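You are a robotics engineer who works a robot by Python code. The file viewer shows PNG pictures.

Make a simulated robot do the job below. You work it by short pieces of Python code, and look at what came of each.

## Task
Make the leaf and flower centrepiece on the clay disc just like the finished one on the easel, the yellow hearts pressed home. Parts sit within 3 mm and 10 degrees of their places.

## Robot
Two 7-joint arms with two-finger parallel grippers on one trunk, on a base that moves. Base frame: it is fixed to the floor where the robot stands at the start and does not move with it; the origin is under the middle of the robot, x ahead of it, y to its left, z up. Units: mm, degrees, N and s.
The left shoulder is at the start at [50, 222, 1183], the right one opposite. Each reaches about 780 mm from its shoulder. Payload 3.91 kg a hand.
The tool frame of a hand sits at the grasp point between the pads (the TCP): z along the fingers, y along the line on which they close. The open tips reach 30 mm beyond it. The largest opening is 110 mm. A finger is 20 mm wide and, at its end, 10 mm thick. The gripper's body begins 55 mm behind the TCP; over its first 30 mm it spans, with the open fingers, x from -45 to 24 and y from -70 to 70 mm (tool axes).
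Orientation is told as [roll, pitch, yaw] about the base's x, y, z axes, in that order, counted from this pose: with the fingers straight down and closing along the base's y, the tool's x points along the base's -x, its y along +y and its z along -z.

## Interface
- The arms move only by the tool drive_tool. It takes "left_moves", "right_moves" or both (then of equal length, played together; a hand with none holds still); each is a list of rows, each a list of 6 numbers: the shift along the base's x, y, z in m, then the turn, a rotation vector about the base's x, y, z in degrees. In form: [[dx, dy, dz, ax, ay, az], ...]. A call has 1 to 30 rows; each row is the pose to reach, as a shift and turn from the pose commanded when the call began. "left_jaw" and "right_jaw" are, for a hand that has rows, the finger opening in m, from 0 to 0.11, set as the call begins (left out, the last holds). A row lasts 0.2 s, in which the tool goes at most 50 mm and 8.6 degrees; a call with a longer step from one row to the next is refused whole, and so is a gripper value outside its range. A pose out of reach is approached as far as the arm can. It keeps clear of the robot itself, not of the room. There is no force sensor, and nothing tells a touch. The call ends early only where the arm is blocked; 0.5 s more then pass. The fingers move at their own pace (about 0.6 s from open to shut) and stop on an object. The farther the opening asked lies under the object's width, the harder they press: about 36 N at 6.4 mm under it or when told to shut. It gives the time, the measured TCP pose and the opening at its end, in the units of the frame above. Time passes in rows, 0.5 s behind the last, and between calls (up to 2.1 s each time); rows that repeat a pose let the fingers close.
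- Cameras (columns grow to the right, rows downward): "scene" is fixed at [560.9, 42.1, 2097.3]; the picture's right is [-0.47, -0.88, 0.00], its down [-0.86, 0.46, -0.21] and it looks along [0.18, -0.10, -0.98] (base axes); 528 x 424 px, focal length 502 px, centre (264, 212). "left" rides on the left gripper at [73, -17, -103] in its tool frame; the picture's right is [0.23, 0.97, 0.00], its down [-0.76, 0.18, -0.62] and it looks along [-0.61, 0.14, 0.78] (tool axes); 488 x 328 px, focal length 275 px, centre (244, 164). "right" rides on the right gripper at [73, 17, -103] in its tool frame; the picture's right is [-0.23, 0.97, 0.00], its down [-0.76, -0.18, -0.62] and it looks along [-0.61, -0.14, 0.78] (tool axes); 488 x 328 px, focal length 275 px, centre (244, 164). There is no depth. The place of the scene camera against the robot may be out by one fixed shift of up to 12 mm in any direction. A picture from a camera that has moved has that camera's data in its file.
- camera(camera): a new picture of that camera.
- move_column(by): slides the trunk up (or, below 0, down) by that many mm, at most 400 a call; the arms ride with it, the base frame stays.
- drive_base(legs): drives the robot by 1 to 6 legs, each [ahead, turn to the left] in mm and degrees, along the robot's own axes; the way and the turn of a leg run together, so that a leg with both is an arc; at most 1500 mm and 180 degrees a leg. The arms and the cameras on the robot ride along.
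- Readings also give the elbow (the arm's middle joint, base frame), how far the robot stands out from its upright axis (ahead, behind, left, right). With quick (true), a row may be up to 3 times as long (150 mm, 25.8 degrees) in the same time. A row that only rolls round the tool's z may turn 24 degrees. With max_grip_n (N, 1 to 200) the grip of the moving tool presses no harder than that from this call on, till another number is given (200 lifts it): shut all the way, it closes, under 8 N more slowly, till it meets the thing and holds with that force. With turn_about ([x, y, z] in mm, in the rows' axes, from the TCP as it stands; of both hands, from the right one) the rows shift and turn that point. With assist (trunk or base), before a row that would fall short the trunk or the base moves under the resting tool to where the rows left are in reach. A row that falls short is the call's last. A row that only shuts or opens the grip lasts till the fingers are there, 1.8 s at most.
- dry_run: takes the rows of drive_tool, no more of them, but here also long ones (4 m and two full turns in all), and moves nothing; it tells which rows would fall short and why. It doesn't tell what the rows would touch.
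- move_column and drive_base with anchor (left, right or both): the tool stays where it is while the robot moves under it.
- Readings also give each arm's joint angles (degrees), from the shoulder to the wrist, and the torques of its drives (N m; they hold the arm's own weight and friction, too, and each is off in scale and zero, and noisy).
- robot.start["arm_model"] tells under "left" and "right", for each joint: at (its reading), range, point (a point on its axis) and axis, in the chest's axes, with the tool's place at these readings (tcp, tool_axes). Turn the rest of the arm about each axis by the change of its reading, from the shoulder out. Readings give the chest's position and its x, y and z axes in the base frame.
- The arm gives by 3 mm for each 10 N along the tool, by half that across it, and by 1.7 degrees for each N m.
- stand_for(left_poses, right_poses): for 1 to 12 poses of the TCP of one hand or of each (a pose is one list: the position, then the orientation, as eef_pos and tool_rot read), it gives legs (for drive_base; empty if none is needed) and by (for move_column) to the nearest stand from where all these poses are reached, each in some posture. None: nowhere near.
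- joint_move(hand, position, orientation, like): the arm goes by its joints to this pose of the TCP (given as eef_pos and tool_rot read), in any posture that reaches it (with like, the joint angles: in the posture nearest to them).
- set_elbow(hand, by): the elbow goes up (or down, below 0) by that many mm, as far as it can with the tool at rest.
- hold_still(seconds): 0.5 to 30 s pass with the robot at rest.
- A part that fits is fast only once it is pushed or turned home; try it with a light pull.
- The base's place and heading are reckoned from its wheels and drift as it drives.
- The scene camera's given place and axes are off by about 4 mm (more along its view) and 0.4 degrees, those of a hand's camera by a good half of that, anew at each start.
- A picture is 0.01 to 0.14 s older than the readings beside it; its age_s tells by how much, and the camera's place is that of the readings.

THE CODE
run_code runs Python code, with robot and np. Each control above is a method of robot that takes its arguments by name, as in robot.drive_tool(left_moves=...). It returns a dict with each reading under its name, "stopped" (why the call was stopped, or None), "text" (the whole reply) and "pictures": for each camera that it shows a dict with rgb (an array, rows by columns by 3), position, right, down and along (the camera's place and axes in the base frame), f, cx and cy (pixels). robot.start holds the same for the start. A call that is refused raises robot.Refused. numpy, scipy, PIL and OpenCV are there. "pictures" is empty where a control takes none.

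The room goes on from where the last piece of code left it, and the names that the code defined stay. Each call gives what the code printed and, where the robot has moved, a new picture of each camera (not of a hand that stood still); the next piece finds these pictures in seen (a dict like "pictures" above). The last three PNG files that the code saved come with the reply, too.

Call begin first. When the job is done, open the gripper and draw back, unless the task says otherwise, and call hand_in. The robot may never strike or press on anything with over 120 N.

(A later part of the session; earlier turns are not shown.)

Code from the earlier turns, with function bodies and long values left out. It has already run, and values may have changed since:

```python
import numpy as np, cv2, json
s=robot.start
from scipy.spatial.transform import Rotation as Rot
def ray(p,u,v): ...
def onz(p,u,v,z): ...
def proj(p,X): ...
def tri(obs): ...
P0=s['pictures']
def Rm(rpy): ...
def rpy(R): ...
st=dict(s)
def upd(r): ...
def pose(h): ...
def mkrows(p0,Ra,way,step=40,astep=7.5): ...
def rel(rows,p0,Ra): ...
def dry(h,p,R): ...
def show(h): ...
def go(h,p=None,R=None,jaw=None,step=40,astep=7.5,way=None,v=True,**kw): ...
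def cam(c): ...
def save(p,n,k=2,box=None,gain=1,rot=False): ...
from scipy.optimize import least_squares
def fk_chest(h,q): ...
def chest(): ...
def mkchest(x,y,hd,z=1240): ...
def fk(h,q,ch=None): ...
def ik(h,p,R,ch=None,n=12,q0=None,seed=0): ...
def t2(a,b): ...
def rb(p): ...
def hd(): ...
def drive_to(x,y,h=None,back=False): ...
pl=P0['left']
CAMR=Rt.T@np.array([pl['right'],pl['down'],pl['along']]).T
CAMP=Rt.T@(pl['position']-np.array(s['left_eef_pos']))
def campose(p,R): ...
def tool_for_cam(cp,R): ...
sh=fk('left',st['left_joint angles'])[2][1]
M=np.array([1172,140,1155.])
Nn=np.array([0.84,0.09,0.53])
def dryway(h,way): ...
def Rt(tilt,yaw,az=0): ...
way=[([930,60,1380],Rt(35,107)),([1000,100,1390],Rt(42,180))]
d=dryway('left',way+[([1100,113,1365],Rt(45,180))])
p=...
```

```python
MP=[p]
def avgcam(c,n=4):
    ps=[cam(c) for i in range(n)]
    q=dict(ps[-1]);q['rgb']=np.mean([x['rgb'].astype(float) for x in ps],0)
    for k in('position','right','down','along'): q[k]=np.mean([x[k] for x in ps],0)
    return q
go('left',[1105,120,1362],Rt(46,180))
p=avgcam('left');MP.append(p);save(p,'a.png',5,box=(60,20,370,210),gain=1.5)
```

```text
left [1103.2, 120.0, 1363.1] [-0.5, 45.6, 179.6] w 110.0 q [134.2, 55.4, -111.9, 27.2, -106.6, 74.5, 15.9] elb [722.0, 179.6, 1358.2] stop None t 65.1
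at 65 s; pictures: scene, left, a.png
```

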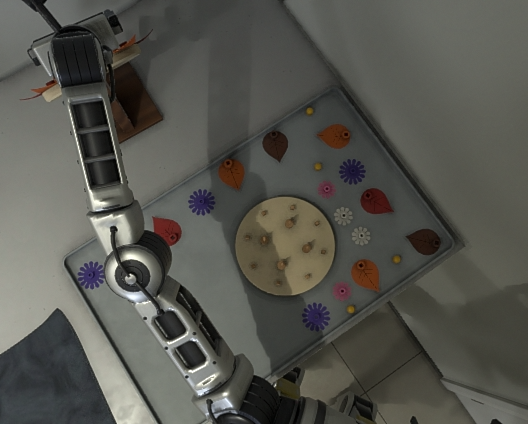

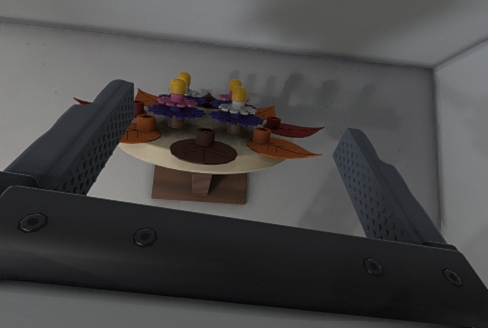

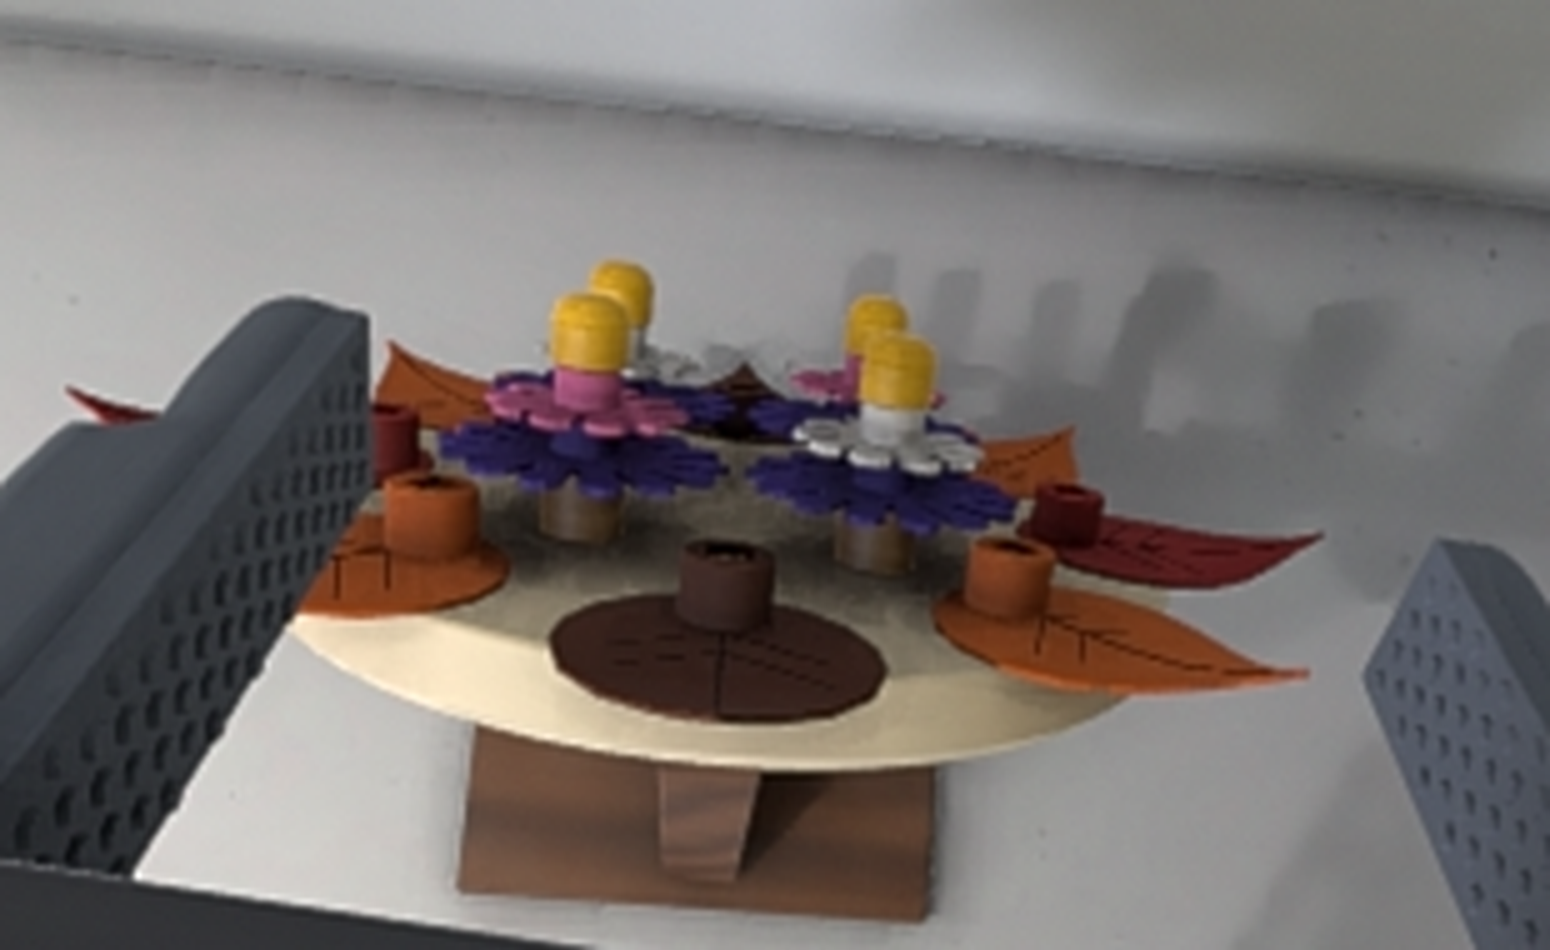

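```python
for i,(pp,R) in enumerate([([1140,135,1325],Rt(47,180)),([1135,70,1325],Rt(47,180)),([1130,210,1325],Rt(47,187))]):
    d=dry('left',pp,R)
    if not d.startswith('every'): print(d);continue
    go('left',pp,R,step=25)
    p=avgcam('left');MP.append(p);save(p,'abc'[i]+'.png',4,box=(20,0,420,220),gain=1.5)
```

```text
left hand would fall short: row 1 (row 1: the arm is stretched; short by 14.0 mm and 0.0 degrees; no clear posture reaches the last pose from here; it does with the base 100.0 mm ahead and 0.0 to the left; it does with the tool turned by [0.0, -30.0, 0.0] degrees about the base axes; with assist the robot looks for a place from which the rows are in reach)
left hand would fall short: row 2 (row 2: the arm is stretched; short by 11.0 mm and 0.0 degrees; no clear posture reaches the last pose from here; it does with the base 100.0 mm ahead and 0.0 to the left; it does with the tool turned by [0.0, -30.0, 0.0] degrees about the base axes; with assist the robot looks for a place from which the rows are in reach)
left [1130.4, 210.9, 1324.4] [8.0, 46.7, -169.5] w 110.0 q [131.1, 59.1, -108.2, 13.3, -103.0, 66.2, 6.7] elb [726.9, 189.7, 1344.2] stop None t 66.6
at 67 s; pictures: scene, left, c.png
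```

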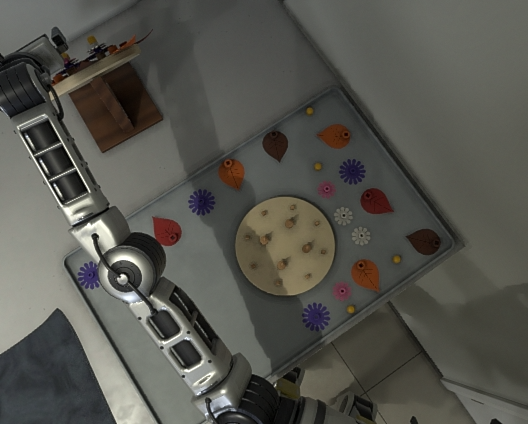

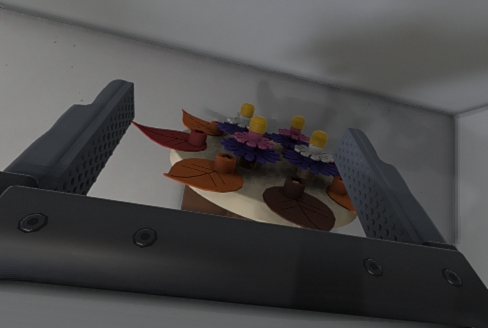

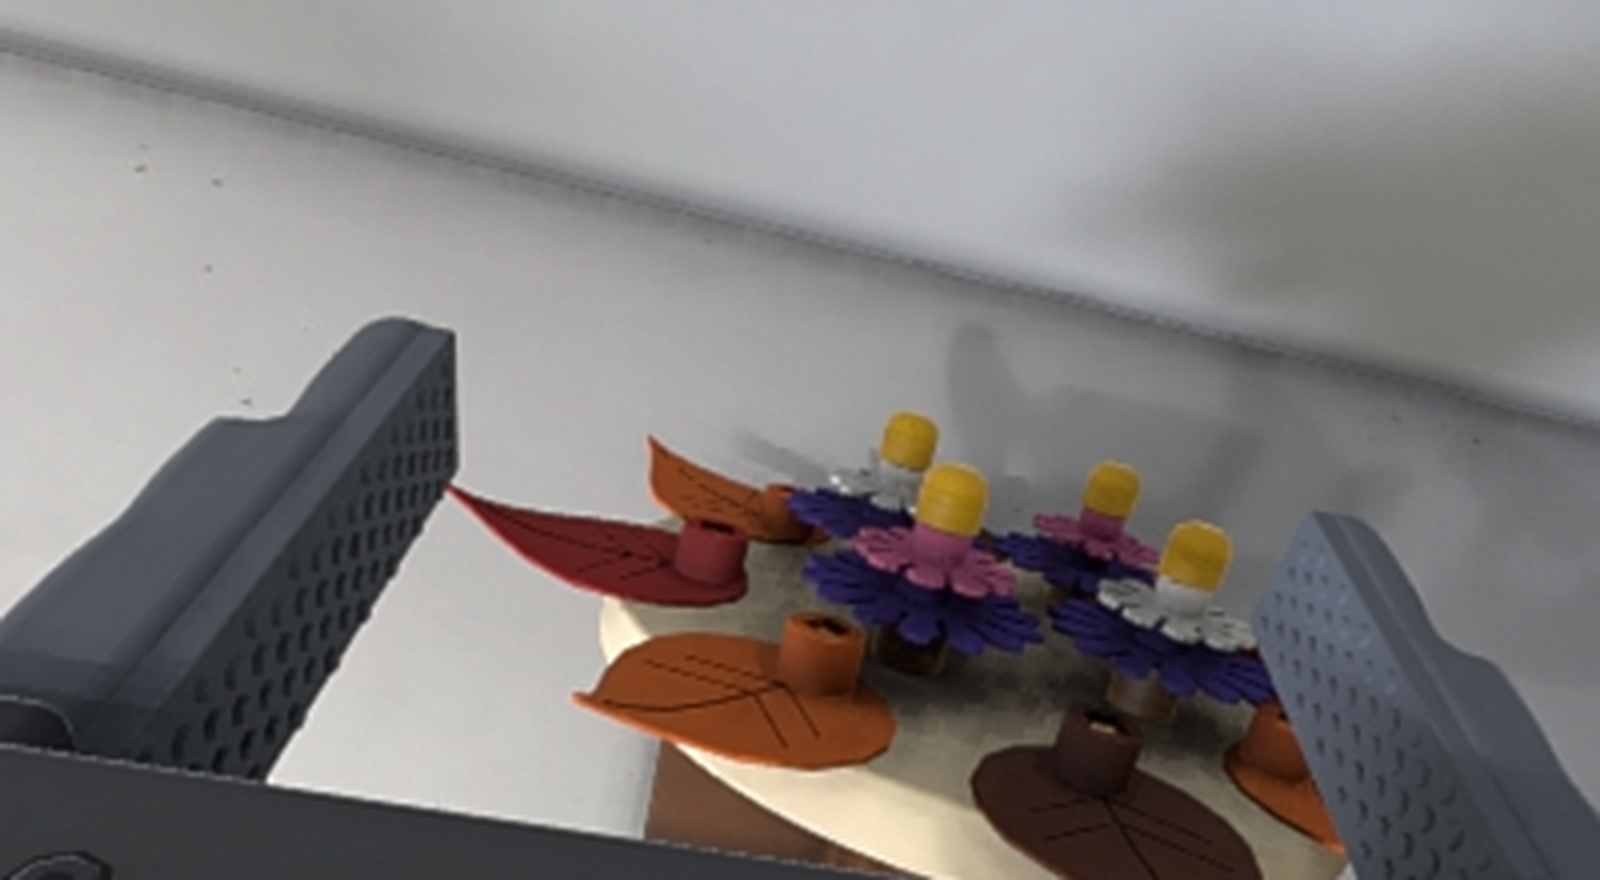

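```python
for i,(pp,R) in enumerate([([1128,135,1320],Rt(46,183)),([1120,65,1320],Rt(46,180))]):
    d=dry('left',pp,R)
    if not d.startswith('every'): print(d);continue
    go('left',pp,R,step=25)
    p=avgcam('left',6);MP.append(p);save(p,'abc'[i]+'.png',6,box=[(90,50,350,210),(20,40,280,200)][i],gain=1.6)
```

```text
left [1129.2, 133.6, 1319.9] [2.7, 46.0, -175.7] w 110.0 q [127.3, 56.6, -109.5, 22.1, -104.6, 67.9, 15.7] elb [730.5, 173.1, 1340.4] stop None t 67.8
left [1118.8, 66.3, 1320.4] [0.6, 46.0, -179.4] w 110.0 q [124.9, 52.8, -109.8, 27.3, -105.6, 69.3, 22.9] elb [726.4, 154.1, 1340.7] stop None t 69.1
at 69 s; pictures: scene, left, a.png, b.png
```

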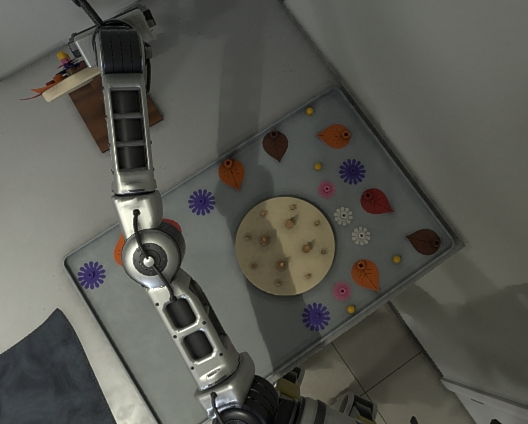

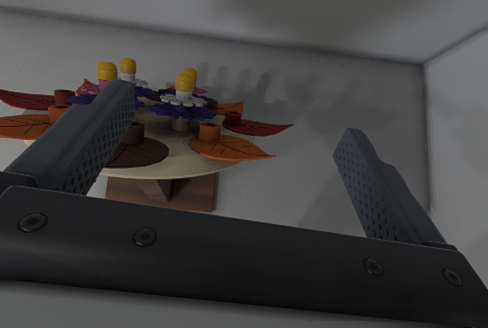

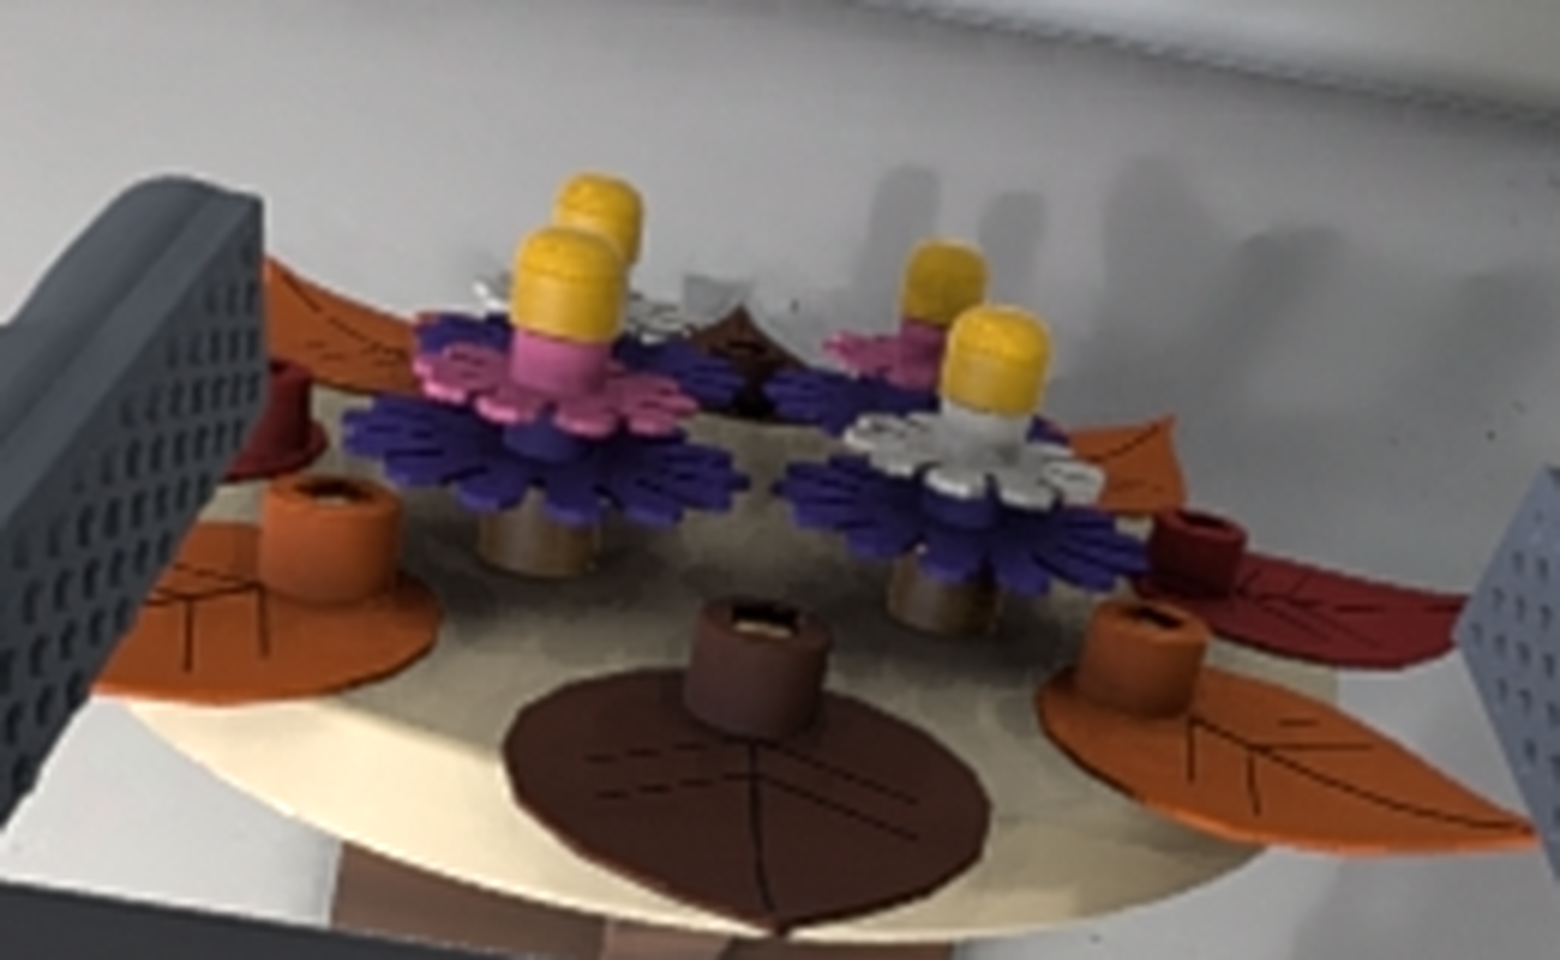

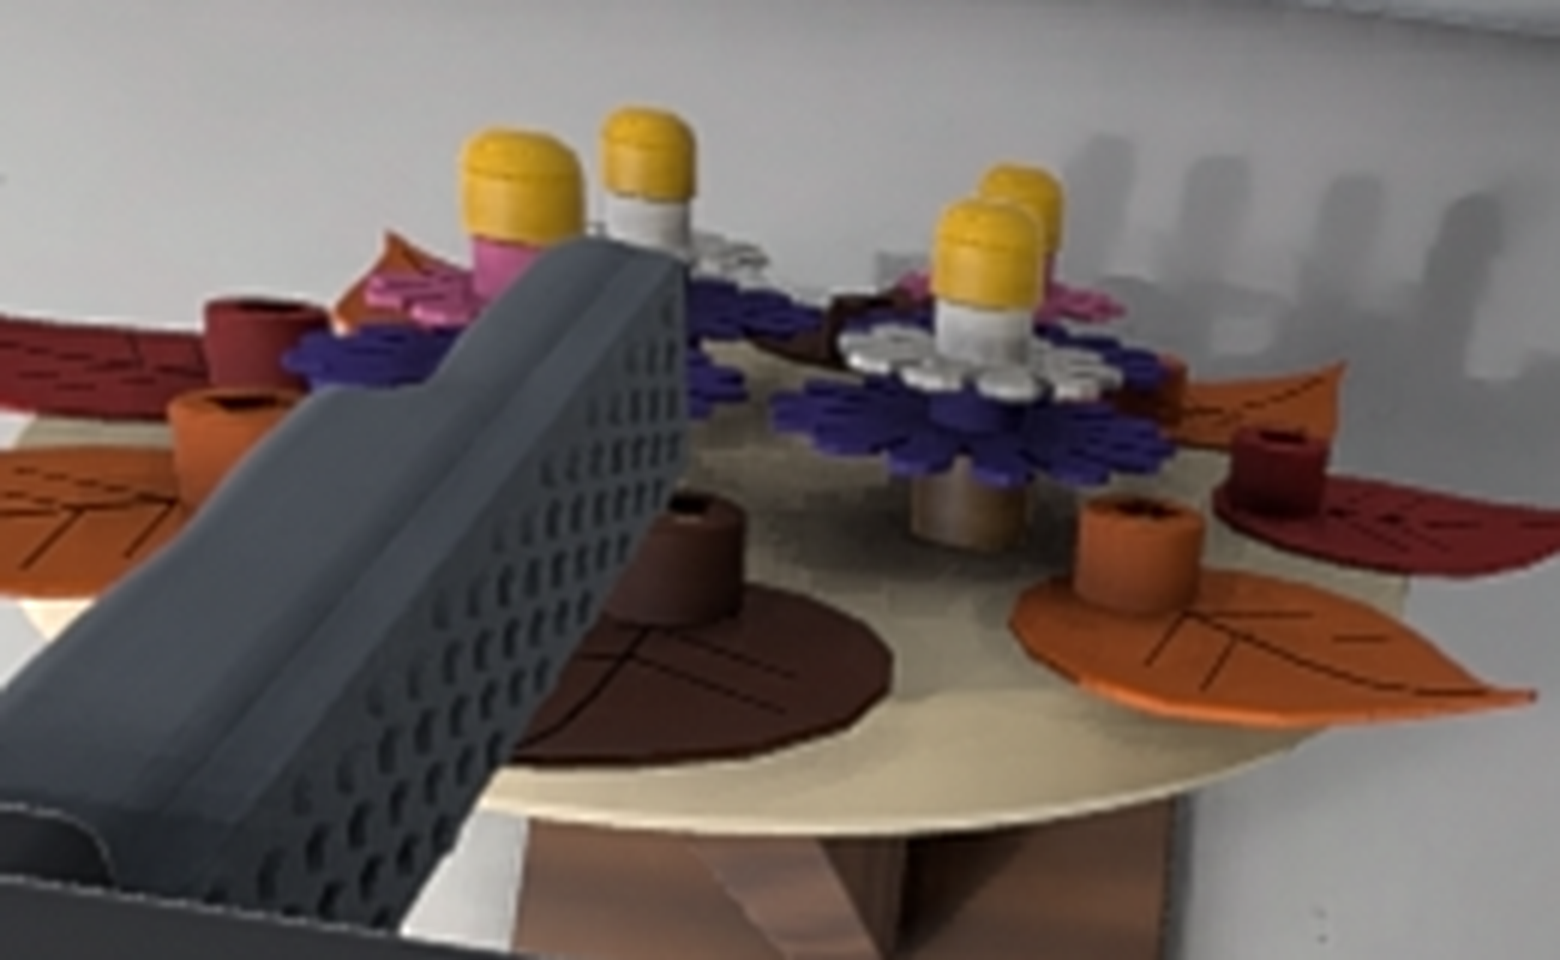

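```python
obs=[]
def add(i,box,k,L):
    for kind,ang,u,v in L: obs.append((MP[i],kind,ang,u/k+box[0],v/k+box[1]))
add(3,(90,50),6,[('hub',225,332,490),('hub',270,765,620),('hub',315,1153,615),('hub',0,1198,522),('h',225,571,236),('h',135,601,180),('h',315,1001,314),('h',45,948,246),('tip',45,1171,416),('tip',90,742,306),('tip',270,780,935),('tip',135,268,257)])
add(4,(20,40),6,[('hub',180,265,307),('hub',225,240,402),('hub',270,680,510),('hub',315,1143,510),('hub',0,1280,437),('hub',90,865,300),('h',225,521,136),('h',135,649,113),('h',315,990,205),('h',45,1022,170),('tip',135,391,232),('tip',45,1341,365),('tip',315,1535,695)])
add(2,(20,0),4,[('hub',180,716,527),('hub',225,826,626),('hub',270,1103,723),('h',225,956,469),('h',135,912,416),('h',315,1200,526),('h',45,1114,466),('tip',180,446,484),('tip',135,650,436),('tip',225,573,695)])
Rm0=np.array([[0.1,-1,0],[0.53,0.05,-0.85],[0.85,0.08,0.53]]).T
Rm0=Rot.from_matrix(Rm0).as_matrix()
def mframe(x): return x[:3],Rot.from_rotvec(x[3:6]).as_matrix()@Rm0
def res(x):
    c,R=mframe(x);o=[]
    for p,kind,a,u,v in obs:
        r,z={'hub':(x[6],15),'h':(x[7],x[8]),'tip':(x[9],x[10])}[kind]
        X=c+R@[r*np.cos(np.radians(a)),r*np.sin(np.radians(a)),z]
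        o+=list(proj(p,X)-[u,v])
    return np.array(o)
f=least_squares(res,[1170,140,1150,0,0,0,82,47,55,150,12]);print(f.x.round(2),np.abs(f.fun).max(),f.fun.std())
Mc,MR=mframe(f.x);MX=f.x
def rect(p,c,ex,ey,half,k):
    n=int(2*half*k);g=(np.arange(n)+.5)/k-half
    X=c+g[None,:,None]*ex-g[:,None,None]*ey
    uv=proj(p,X).astype(np.float32)-0.5
    return cv2.remap(p['rgb'].astype(np.float32),uv[...,0],uv[...,1],cv2.INTER_CUBIC)
# side elevation through near posts
im=rect(MP[3],Mc+MR@[0,-f.x[7]*.7071,30],MR[:,0],MR[:,2],70,10);im=np.clip(im*1.5,0,255).astype(np.uint8).copy()
for z in range(0,70,5): cv2.line(im,(0,int((70+30-z)*10)),(1400,int((100-z)*10)),(0,255,0),1);cv2.putText(im,str(z),(5,int((100-z)*10)),0,.6,(255,255,255),1)
save(im[250:1150],'a.png',1)
```

```text
[ 1.16869e+03  1.43750e+02  1.15148e+03  0.00000e+00  3.00000e-02
 -1.00000e-02  8.31200e+01  4.58200e+01  5.07200e+01  1.50550e+02
  1.09500e+01] 1.722745250054004 0.5740432328771367
at 69 s; pictures: a.png
```

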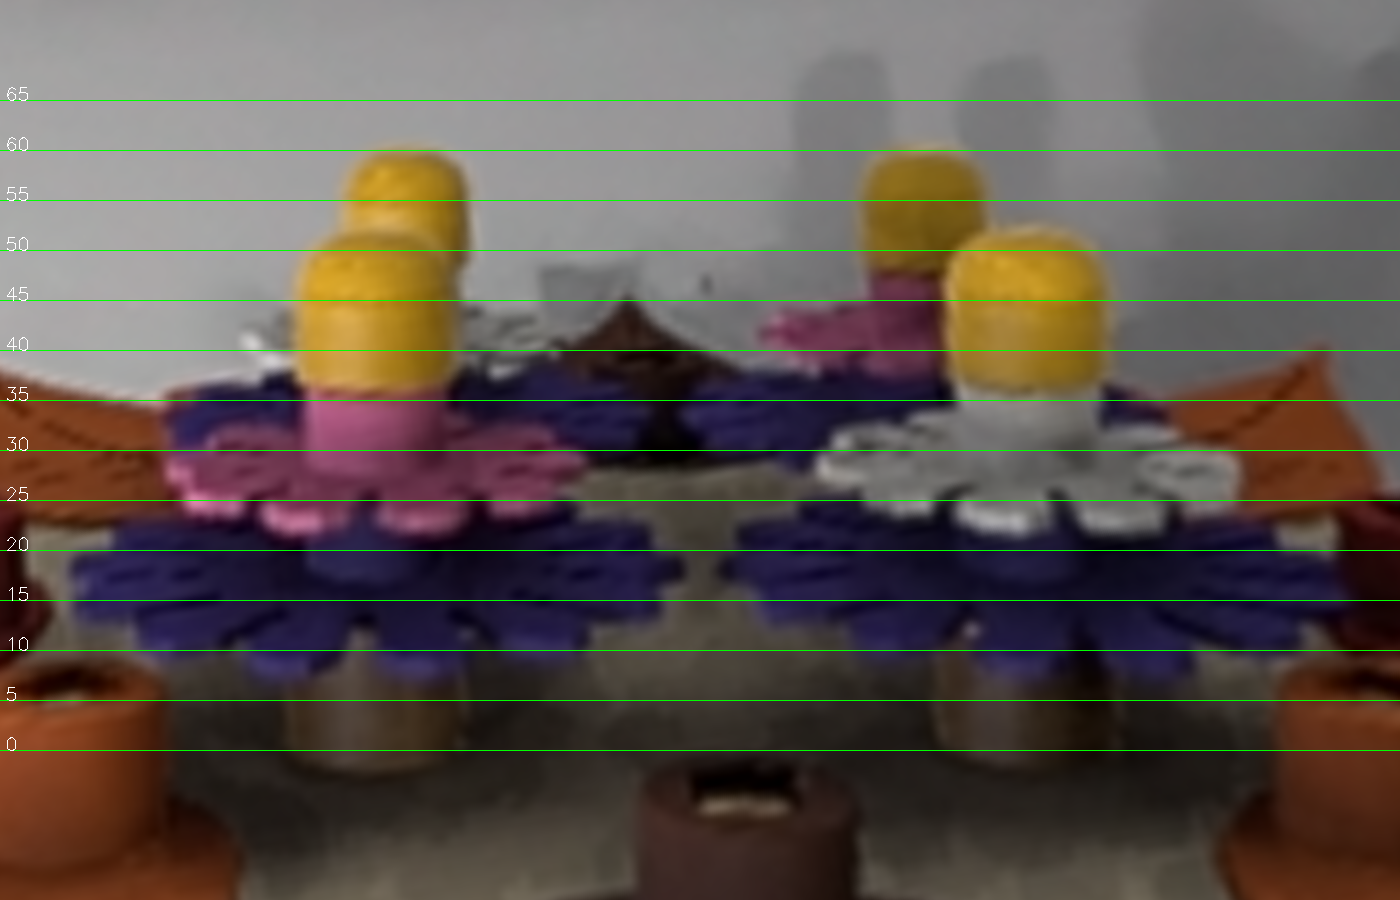

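```python
def tile(ims,nc):
    h,w=ims[0].shape[:2]
    while len(ims)%nc: ims=ims+[np.zeros_like(ims[0])]
    return np.vstack([np.hstack(ims[i:i+nc]) for i in range(0,len(ims),nc)])
def layer(i,a,z,n,ph=None,gain=2.0):
    c=Mc+MR@[MX[7]*np.cos(np.radians(a)),MX[7]*np.sin(np.radians(a)),z]
    im=np.clip(rect(MP[i],c,MR[:,0],MR[:,1],38,5)*gain,0,255).astype(np.uint8).copy()
    for k in range(n):
        t=np.radians(k*360/n+(ph or 0));r=32 if n==14 else 22
        cv2.circle(im,(int(190+5*r*np.cos(t)),int(190-5*r*np.sin(t))),3,(0,255,0),-1)
    cv2.putText(im,f'{i} {a}',(5,20),0,.6,(255,255,255),1)
    return im
save(tile([layer(i,a,18,14) for i in (2,3,4) for a in (225,315,135,45)],4),'a.png',1)
save(tile([layer(i,a,28.3,10,gain=1.6) for i in (2,3,4) for a in (225,315,135,45)],4),'b.png',1)
```

```text
at 69 s; pictures: a.png, b.png
```

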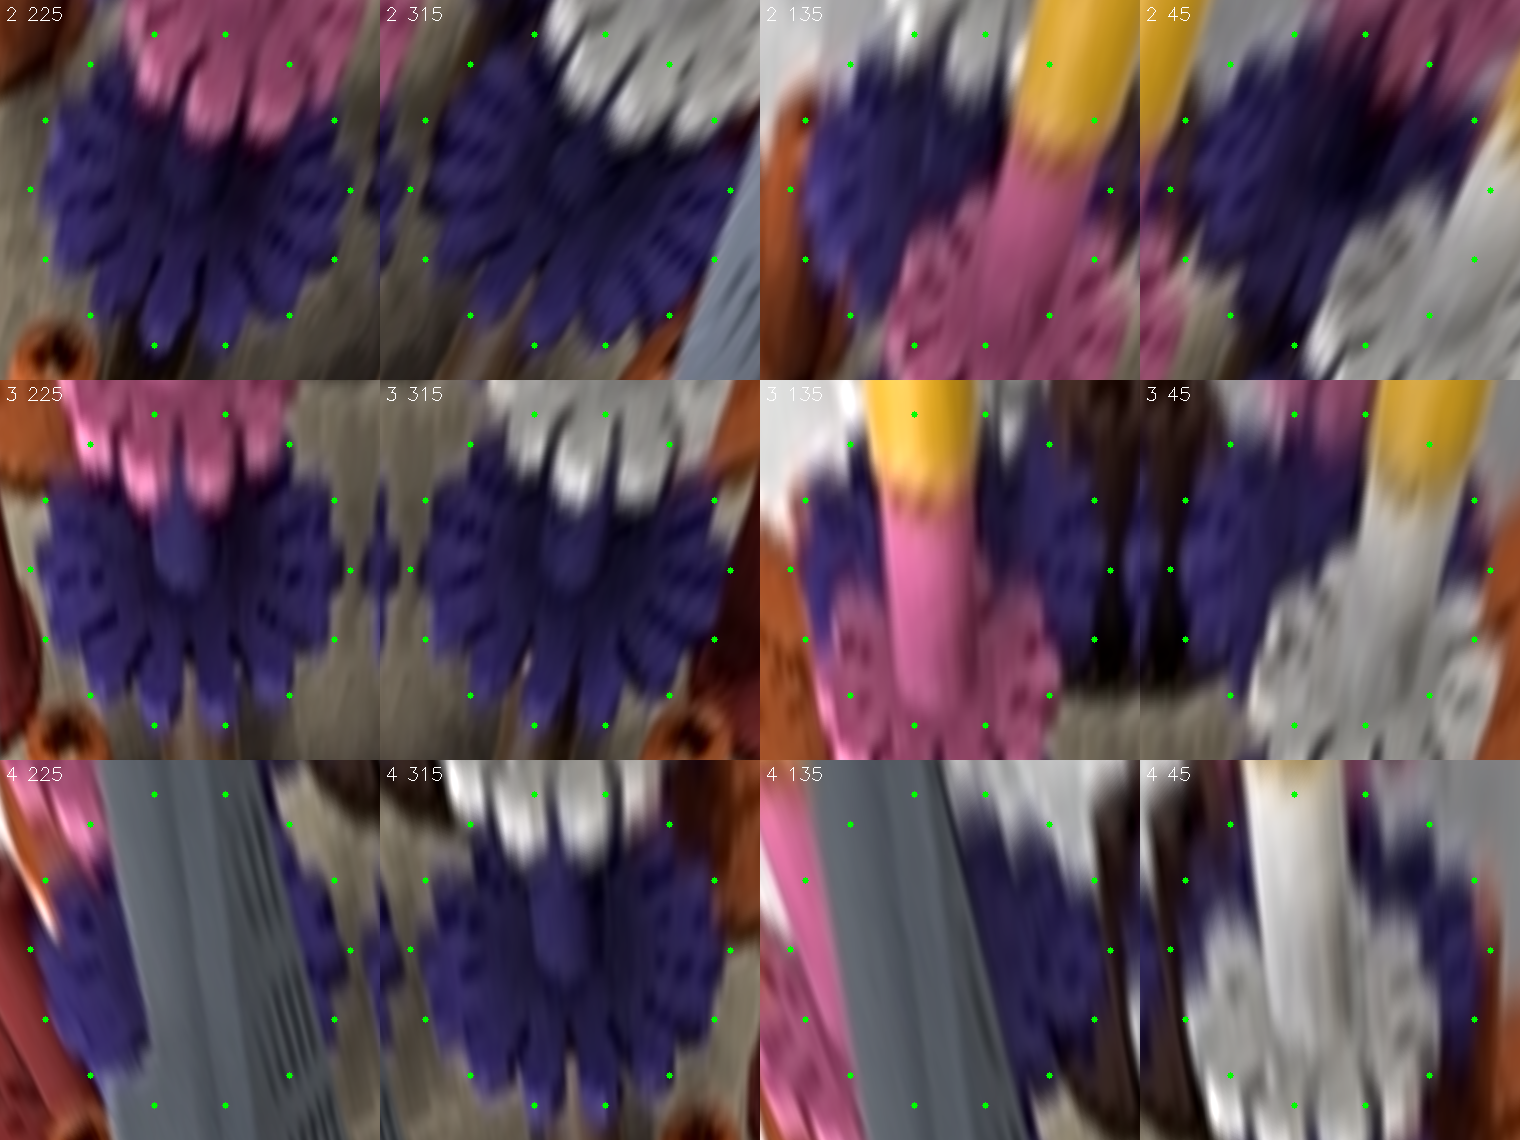

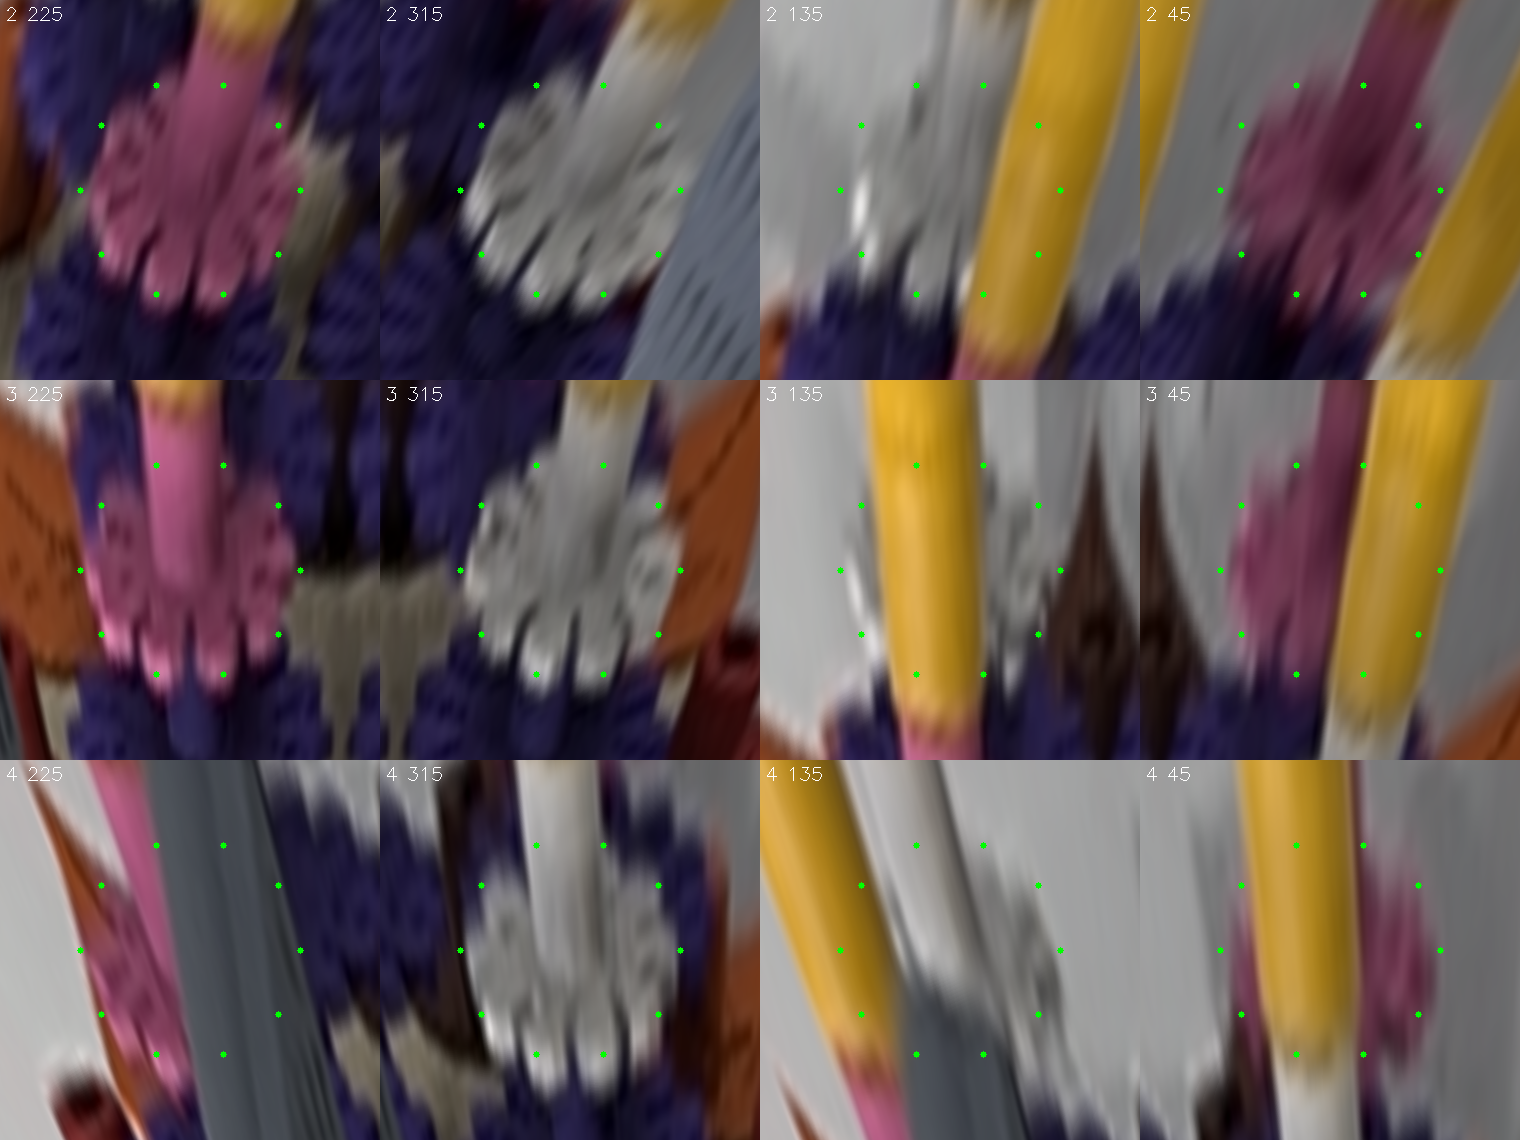

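```python
go('left',way=[([1090,90,1370],Rt(46,180)),([980,90,1380],Rt(40,180)),([850,30,1280],Rt(10,120)),([700,-60,1200],Rm([0,0,60]))])
go('left',[660,-110,1130],Rm([0,0,40]))
p=avgcam('left');save(p,'a.png',3,gain=1.2)
```

```text
left [700.1, -58.9, 1198.2] [-0.3, 0.3, 59.4] w 110.0 q [136.5, 65.6, -114.1, 113.9, -65.9, 99.7, -22.5] elb [721.5, 224.6, 1328.0] stop None t 74.1
left [658.7, -111.9, 1127.7] [0.5, -0.5, 39.8] w 110.0 q [125.0, 55.6, -115.4, 117.2, -70.9, 86.1, -32.0] elb [728.3, 165.4, 1335.5] stop None t 75.1
at 75 s; pictures: scene, left, a.png
```

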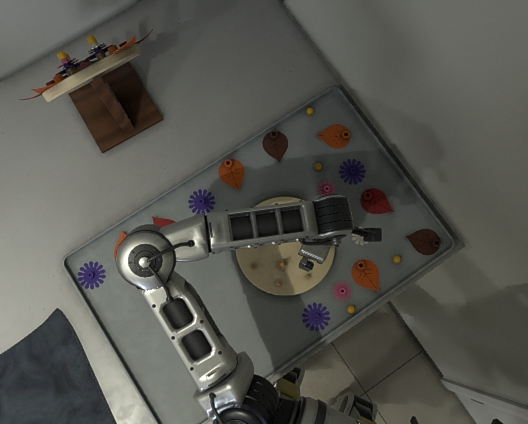

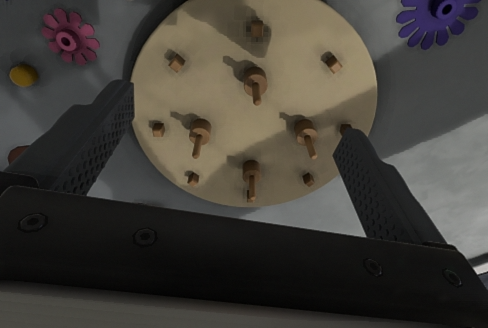

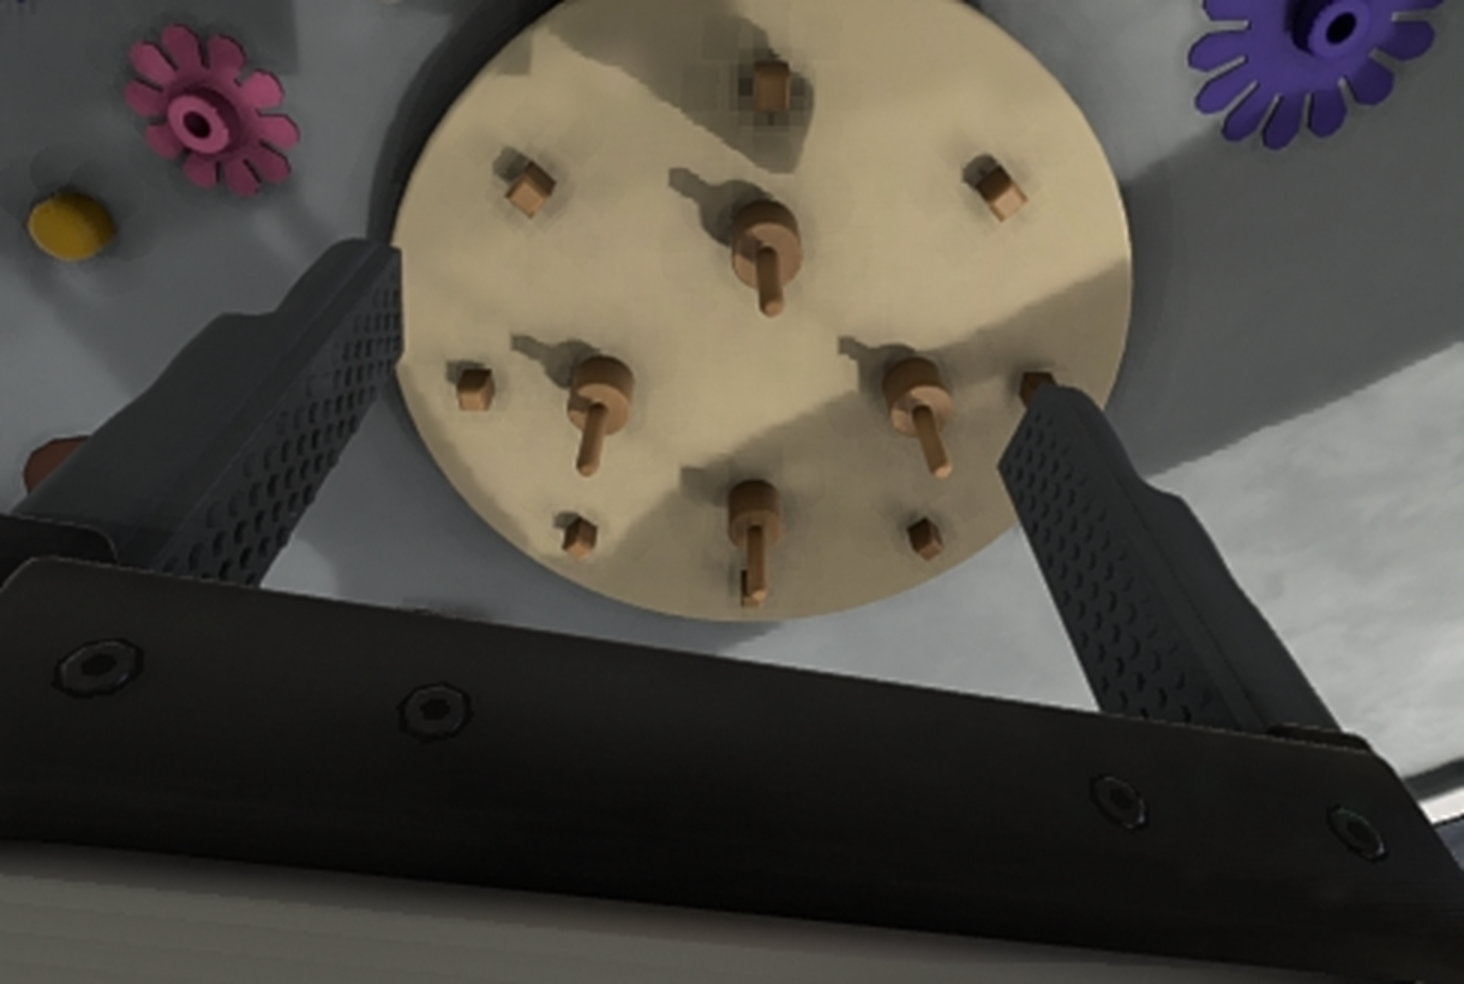

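```python
def snap(n=3,c='left'):
    ps=[]
    for i in range(n):
        r=robot.camera(camera=c);ps.append(r['pictures'][c])
    q=dict(ps[-1]);q['rgb']=np.mean([x['rgb'].astype(np.float32) for x in ps],0)
    q['allpos']=np.array([x['position'] for x in ps])
    q['keys']=[k for k in r]
    if c+'_eef_pos' in r: upd(r)
    q['tp'],q['tR']=pose(c);q['q']=np.array(st[c+'_joint angles']);q['w']=st[c+'_grip_width'];q['chest']=chest()
    return q
p=snap(4);print(p['keys'],p['allpos'])
cp=campose(p['tp'],p['tR']);print(cp['position']-p['position'],cp['along']-p['along'])
for i in range(3):
    r=upd(robot.hold_still(seconds=0.5));show('left');print(st['chest position'],st['robot x, y, heading'],cam('left')['position'])
```

```text
['stopped', 'text', 'taken', 'pictures'] [[ 615.1 -172.8 1232. ]
 [ 615.1 -172.8 1232. ]
 [ 615.1 -172.8 1232. ]
 [ 615.1 -172.8 1232. ]]
[-2.39240532 -1.05791522 -3.03438197] [0.0039703  0.00058977 0.00226909]
left [658.8, -111.8, 1127.5] [0.4, -0.4, 40.0] w 110.0 q [125.0, 55.7, -115.4, 117.3, -70.9, 86.0, -31.9] elb [729.1, 163.8, 1334.6] stop None t 75.6
[244.8, 41.8, 1237.5] [242.1, 41.7, -51.4] [ 615.4 -172.6 1232. ]
left [658.9, -111.8, 1127.6] [0.4, -0.4, 40.1] w 110.0 q [125.1, 55.8, -115.4, 117.3, -70.9, 86.0, -31.9] elb [729.1, 163.8, 1334.6] stop None t 76.1
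[244.8, 41.7, 1237.5] [242.1, 41.7, -51.4] [ 615.4 -172.6 1232.1]
left [658.9, -111.8, 1127.6] [0.4, -0.4, 40.1] w 110.0 q [125.1, 55.8, -115.4, 117.3, -70.9, 86.0, -31.9] elb [729.1, 163.8, 1334.6] stop None t 76.6
[244.8, 41.7, 1237.5] [242.1, 41.7, -51.4] [ 615.5 -172.6 1232.1]
at 77 s; pictures: scene
```

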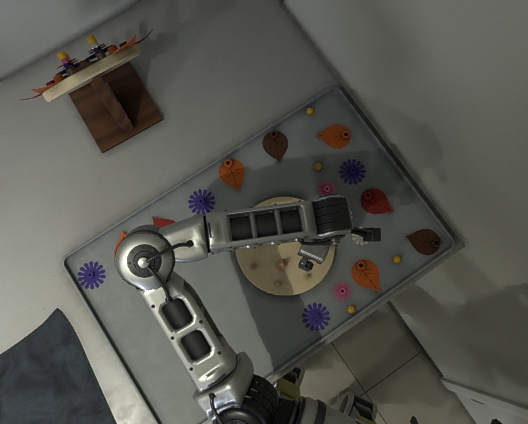

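```python
CMD={}
def sync(h='left'): CMD[h]=pose(h)
sync()
def mv(p=None,R=None,jaw=None,step=40,astep=7.5,way=None,v=False,hold=0,h='left',**kw):
    p0,Ra=CMD[h]
    if way is None: way=[(p0 if p is None else p,Ra if R is None else R)]
    rows=mkrows(p0,Ra,way,step,astep);rows+=[rows[-1]]*hold
    while rows:
        ch,rows=rows[:30],rows[30:]
        a={h+'_moves':rel(ch,p0,Ra)}
        if jaw is not None: a[h+'_jaw']=jaw/1000
        r=upd(robot.drive_tool(**a,**kw))
        p0,Ra=ch[-1];CMD[h]=(p0.copy(),Ra.copy())
        pm,Rr=pose(h)
        e=np.linalg.norm(pm-p0);ea=np.degrees(Rot.from_matrix(Rr@Ra.T).magnitude())
        if r['stopped'] or e>9 or ea>3 or 'short' in r['text']:
            print('OFF',r['stopped'],e,ea,r['text'][:400]);sync(h);raise RuntimeError('move fell short')
    if v: show(h)
    return r
def snap(n=3,c='left'):
    ps=[cam(c) for i in range(n)]
    q=dict(ps[-1]);q['rgb']=np.mean([x['rgb'].astype(np.float32) for x in ps],0)
    q['tp'],q['tR']=pose(c);q['q']=np.array(st[c+'_joint angles']);q['w']=st[c+'_grip_width'];q['chest']=chest()
    q['cp'],q['cR']=CMD[c]
    return q
def dryc(way):
    p0,Ra=CMD['left'];rows=mkrows(p0,Ra,way,80,20)
    return robot.dry_run(left_moves=rel(rows,p0,Ra))['text']
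D0=np.array([686,-60.])
def viewpose(yaw,z,off=(45,12),c=D0,tilt=0):
    a=np.radians(yaw);ex=np.array([np.cos(a),np.sin(a)]);ey=np.array([-np.sin(a),np.cos(a)])
    return np.r_[np.array(c[:2])-ex*off[0]-ey*off[1],z],Rm([0,tilt,yaw])
CAL=[]
plan=[(40,1127,(45,12),0),(0,1110,(35,10),0),(-45,1130,(45,12),0),(-80,1110,(20,0),0),(-20,1170,(60,10),0),(20,1150,(10,30),15),(80,1120,(30,10),0),(120,1110,(30,10),0),(160,1140,(45,12),0),(200,1110,(20,10),0),(180,1150,(10,0),15),(100,1170,(80,0),-10)]
for y,z,off,tl in plan:
    pp,R=viewpose(y,z,off,tilt=tl)
    d=dryc([(pp,R)])
    if not d.startswith('every'): print(y,d[:150]);continue
    mv(pp,R,hold=2);q=snap();CAL.append(q)
    print(y,(q['tp']-pp).round(1),Rot.from_matrix(q['tR']@R.T).as_rotvec(degrees=True).round(2),(q['tR'].T@(q['position']-q['tp'])).round(1),q['q'].round())
save(tile([q['rgb'] for q in CAL],3),'a.png',1)
```

```text
40 [1.5 0.5 2.2] [ 0.09  0.21 -0.  ] [  73.1  -17.4 -102.8] [ 126.   59. -115.  120.  -71.   87.  -32.]
0 [ 1.7 -0.8  4.7] [-0.3 -0.   0.2] [  72.5  -16.9 -102.4] [ 124.   65. -114.  127.  -75.   88.  -70.]
-45 [1.3 0.5 3.9] [-0.    0.14  0.  ] [  73.2  -16.4 -103. ] [ 126.   72. -110.  131.  -72.   94. -116.]
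-80 [ 1.7 -0.7  4. ] [0. 0. 0.] [  73.1  -16.9 -102.3] [ 122.   74. -111.  126.  -77.   93. -158.]
-20 [1.8 2.2 3.9] [ 0.03 -0.22 -0.1 ] [  72.7  -19.2 -102.8] [ 130.   66. -106.  129.  -65.   97.  -86.]
20 [0.3 0.6 3. ] [-0.05  0.41 -0.03] [  72.6  -18.3 -102.5] [ 124.   66. -112.  110.  -60.   89.  -66.]
80 [2.  0.1 3.6] [-0.08  0.12  0.2 ] [  72.4  -17.7 -103.6] [ 128.   61. -121.  116.  -73.   86.    1.]
120 [ 2.5 -0.4  2.2] [0.12 0.19 0.  ] [  72.5  -16.9 -103.7] [ 128.   64. -122.  115.  -75.   86.   37.]
160 [2.6 0.2 2.8] [-0.07 -0.19  0.3 ] [  72.6  -18.1 -102.8] [ 133.   67. -123.  112.  -73.   91.   72.]
200 [0.1 1.2 4.5] [-0.06 -0.13  0.1 ] [  73.   -17.2 -100.8] [ 131.   72. -122.  122.  -77.   90.  118.]
180 [0.9 1.  3.8] [ 0.19 -0.4   0.15] [  74.1  -17.3 -103.1] [ 136.   65. -120.  127.  -82.   94.  108.]
100 [1.4 1.3 3.3] [-0.18 -0.13  0.08] [  73.8  -16.8 -103.5] [ 123.   46. -112.   96.  -65.  100.   18.]
at 98 s; pictures: scene, left, a.png
```

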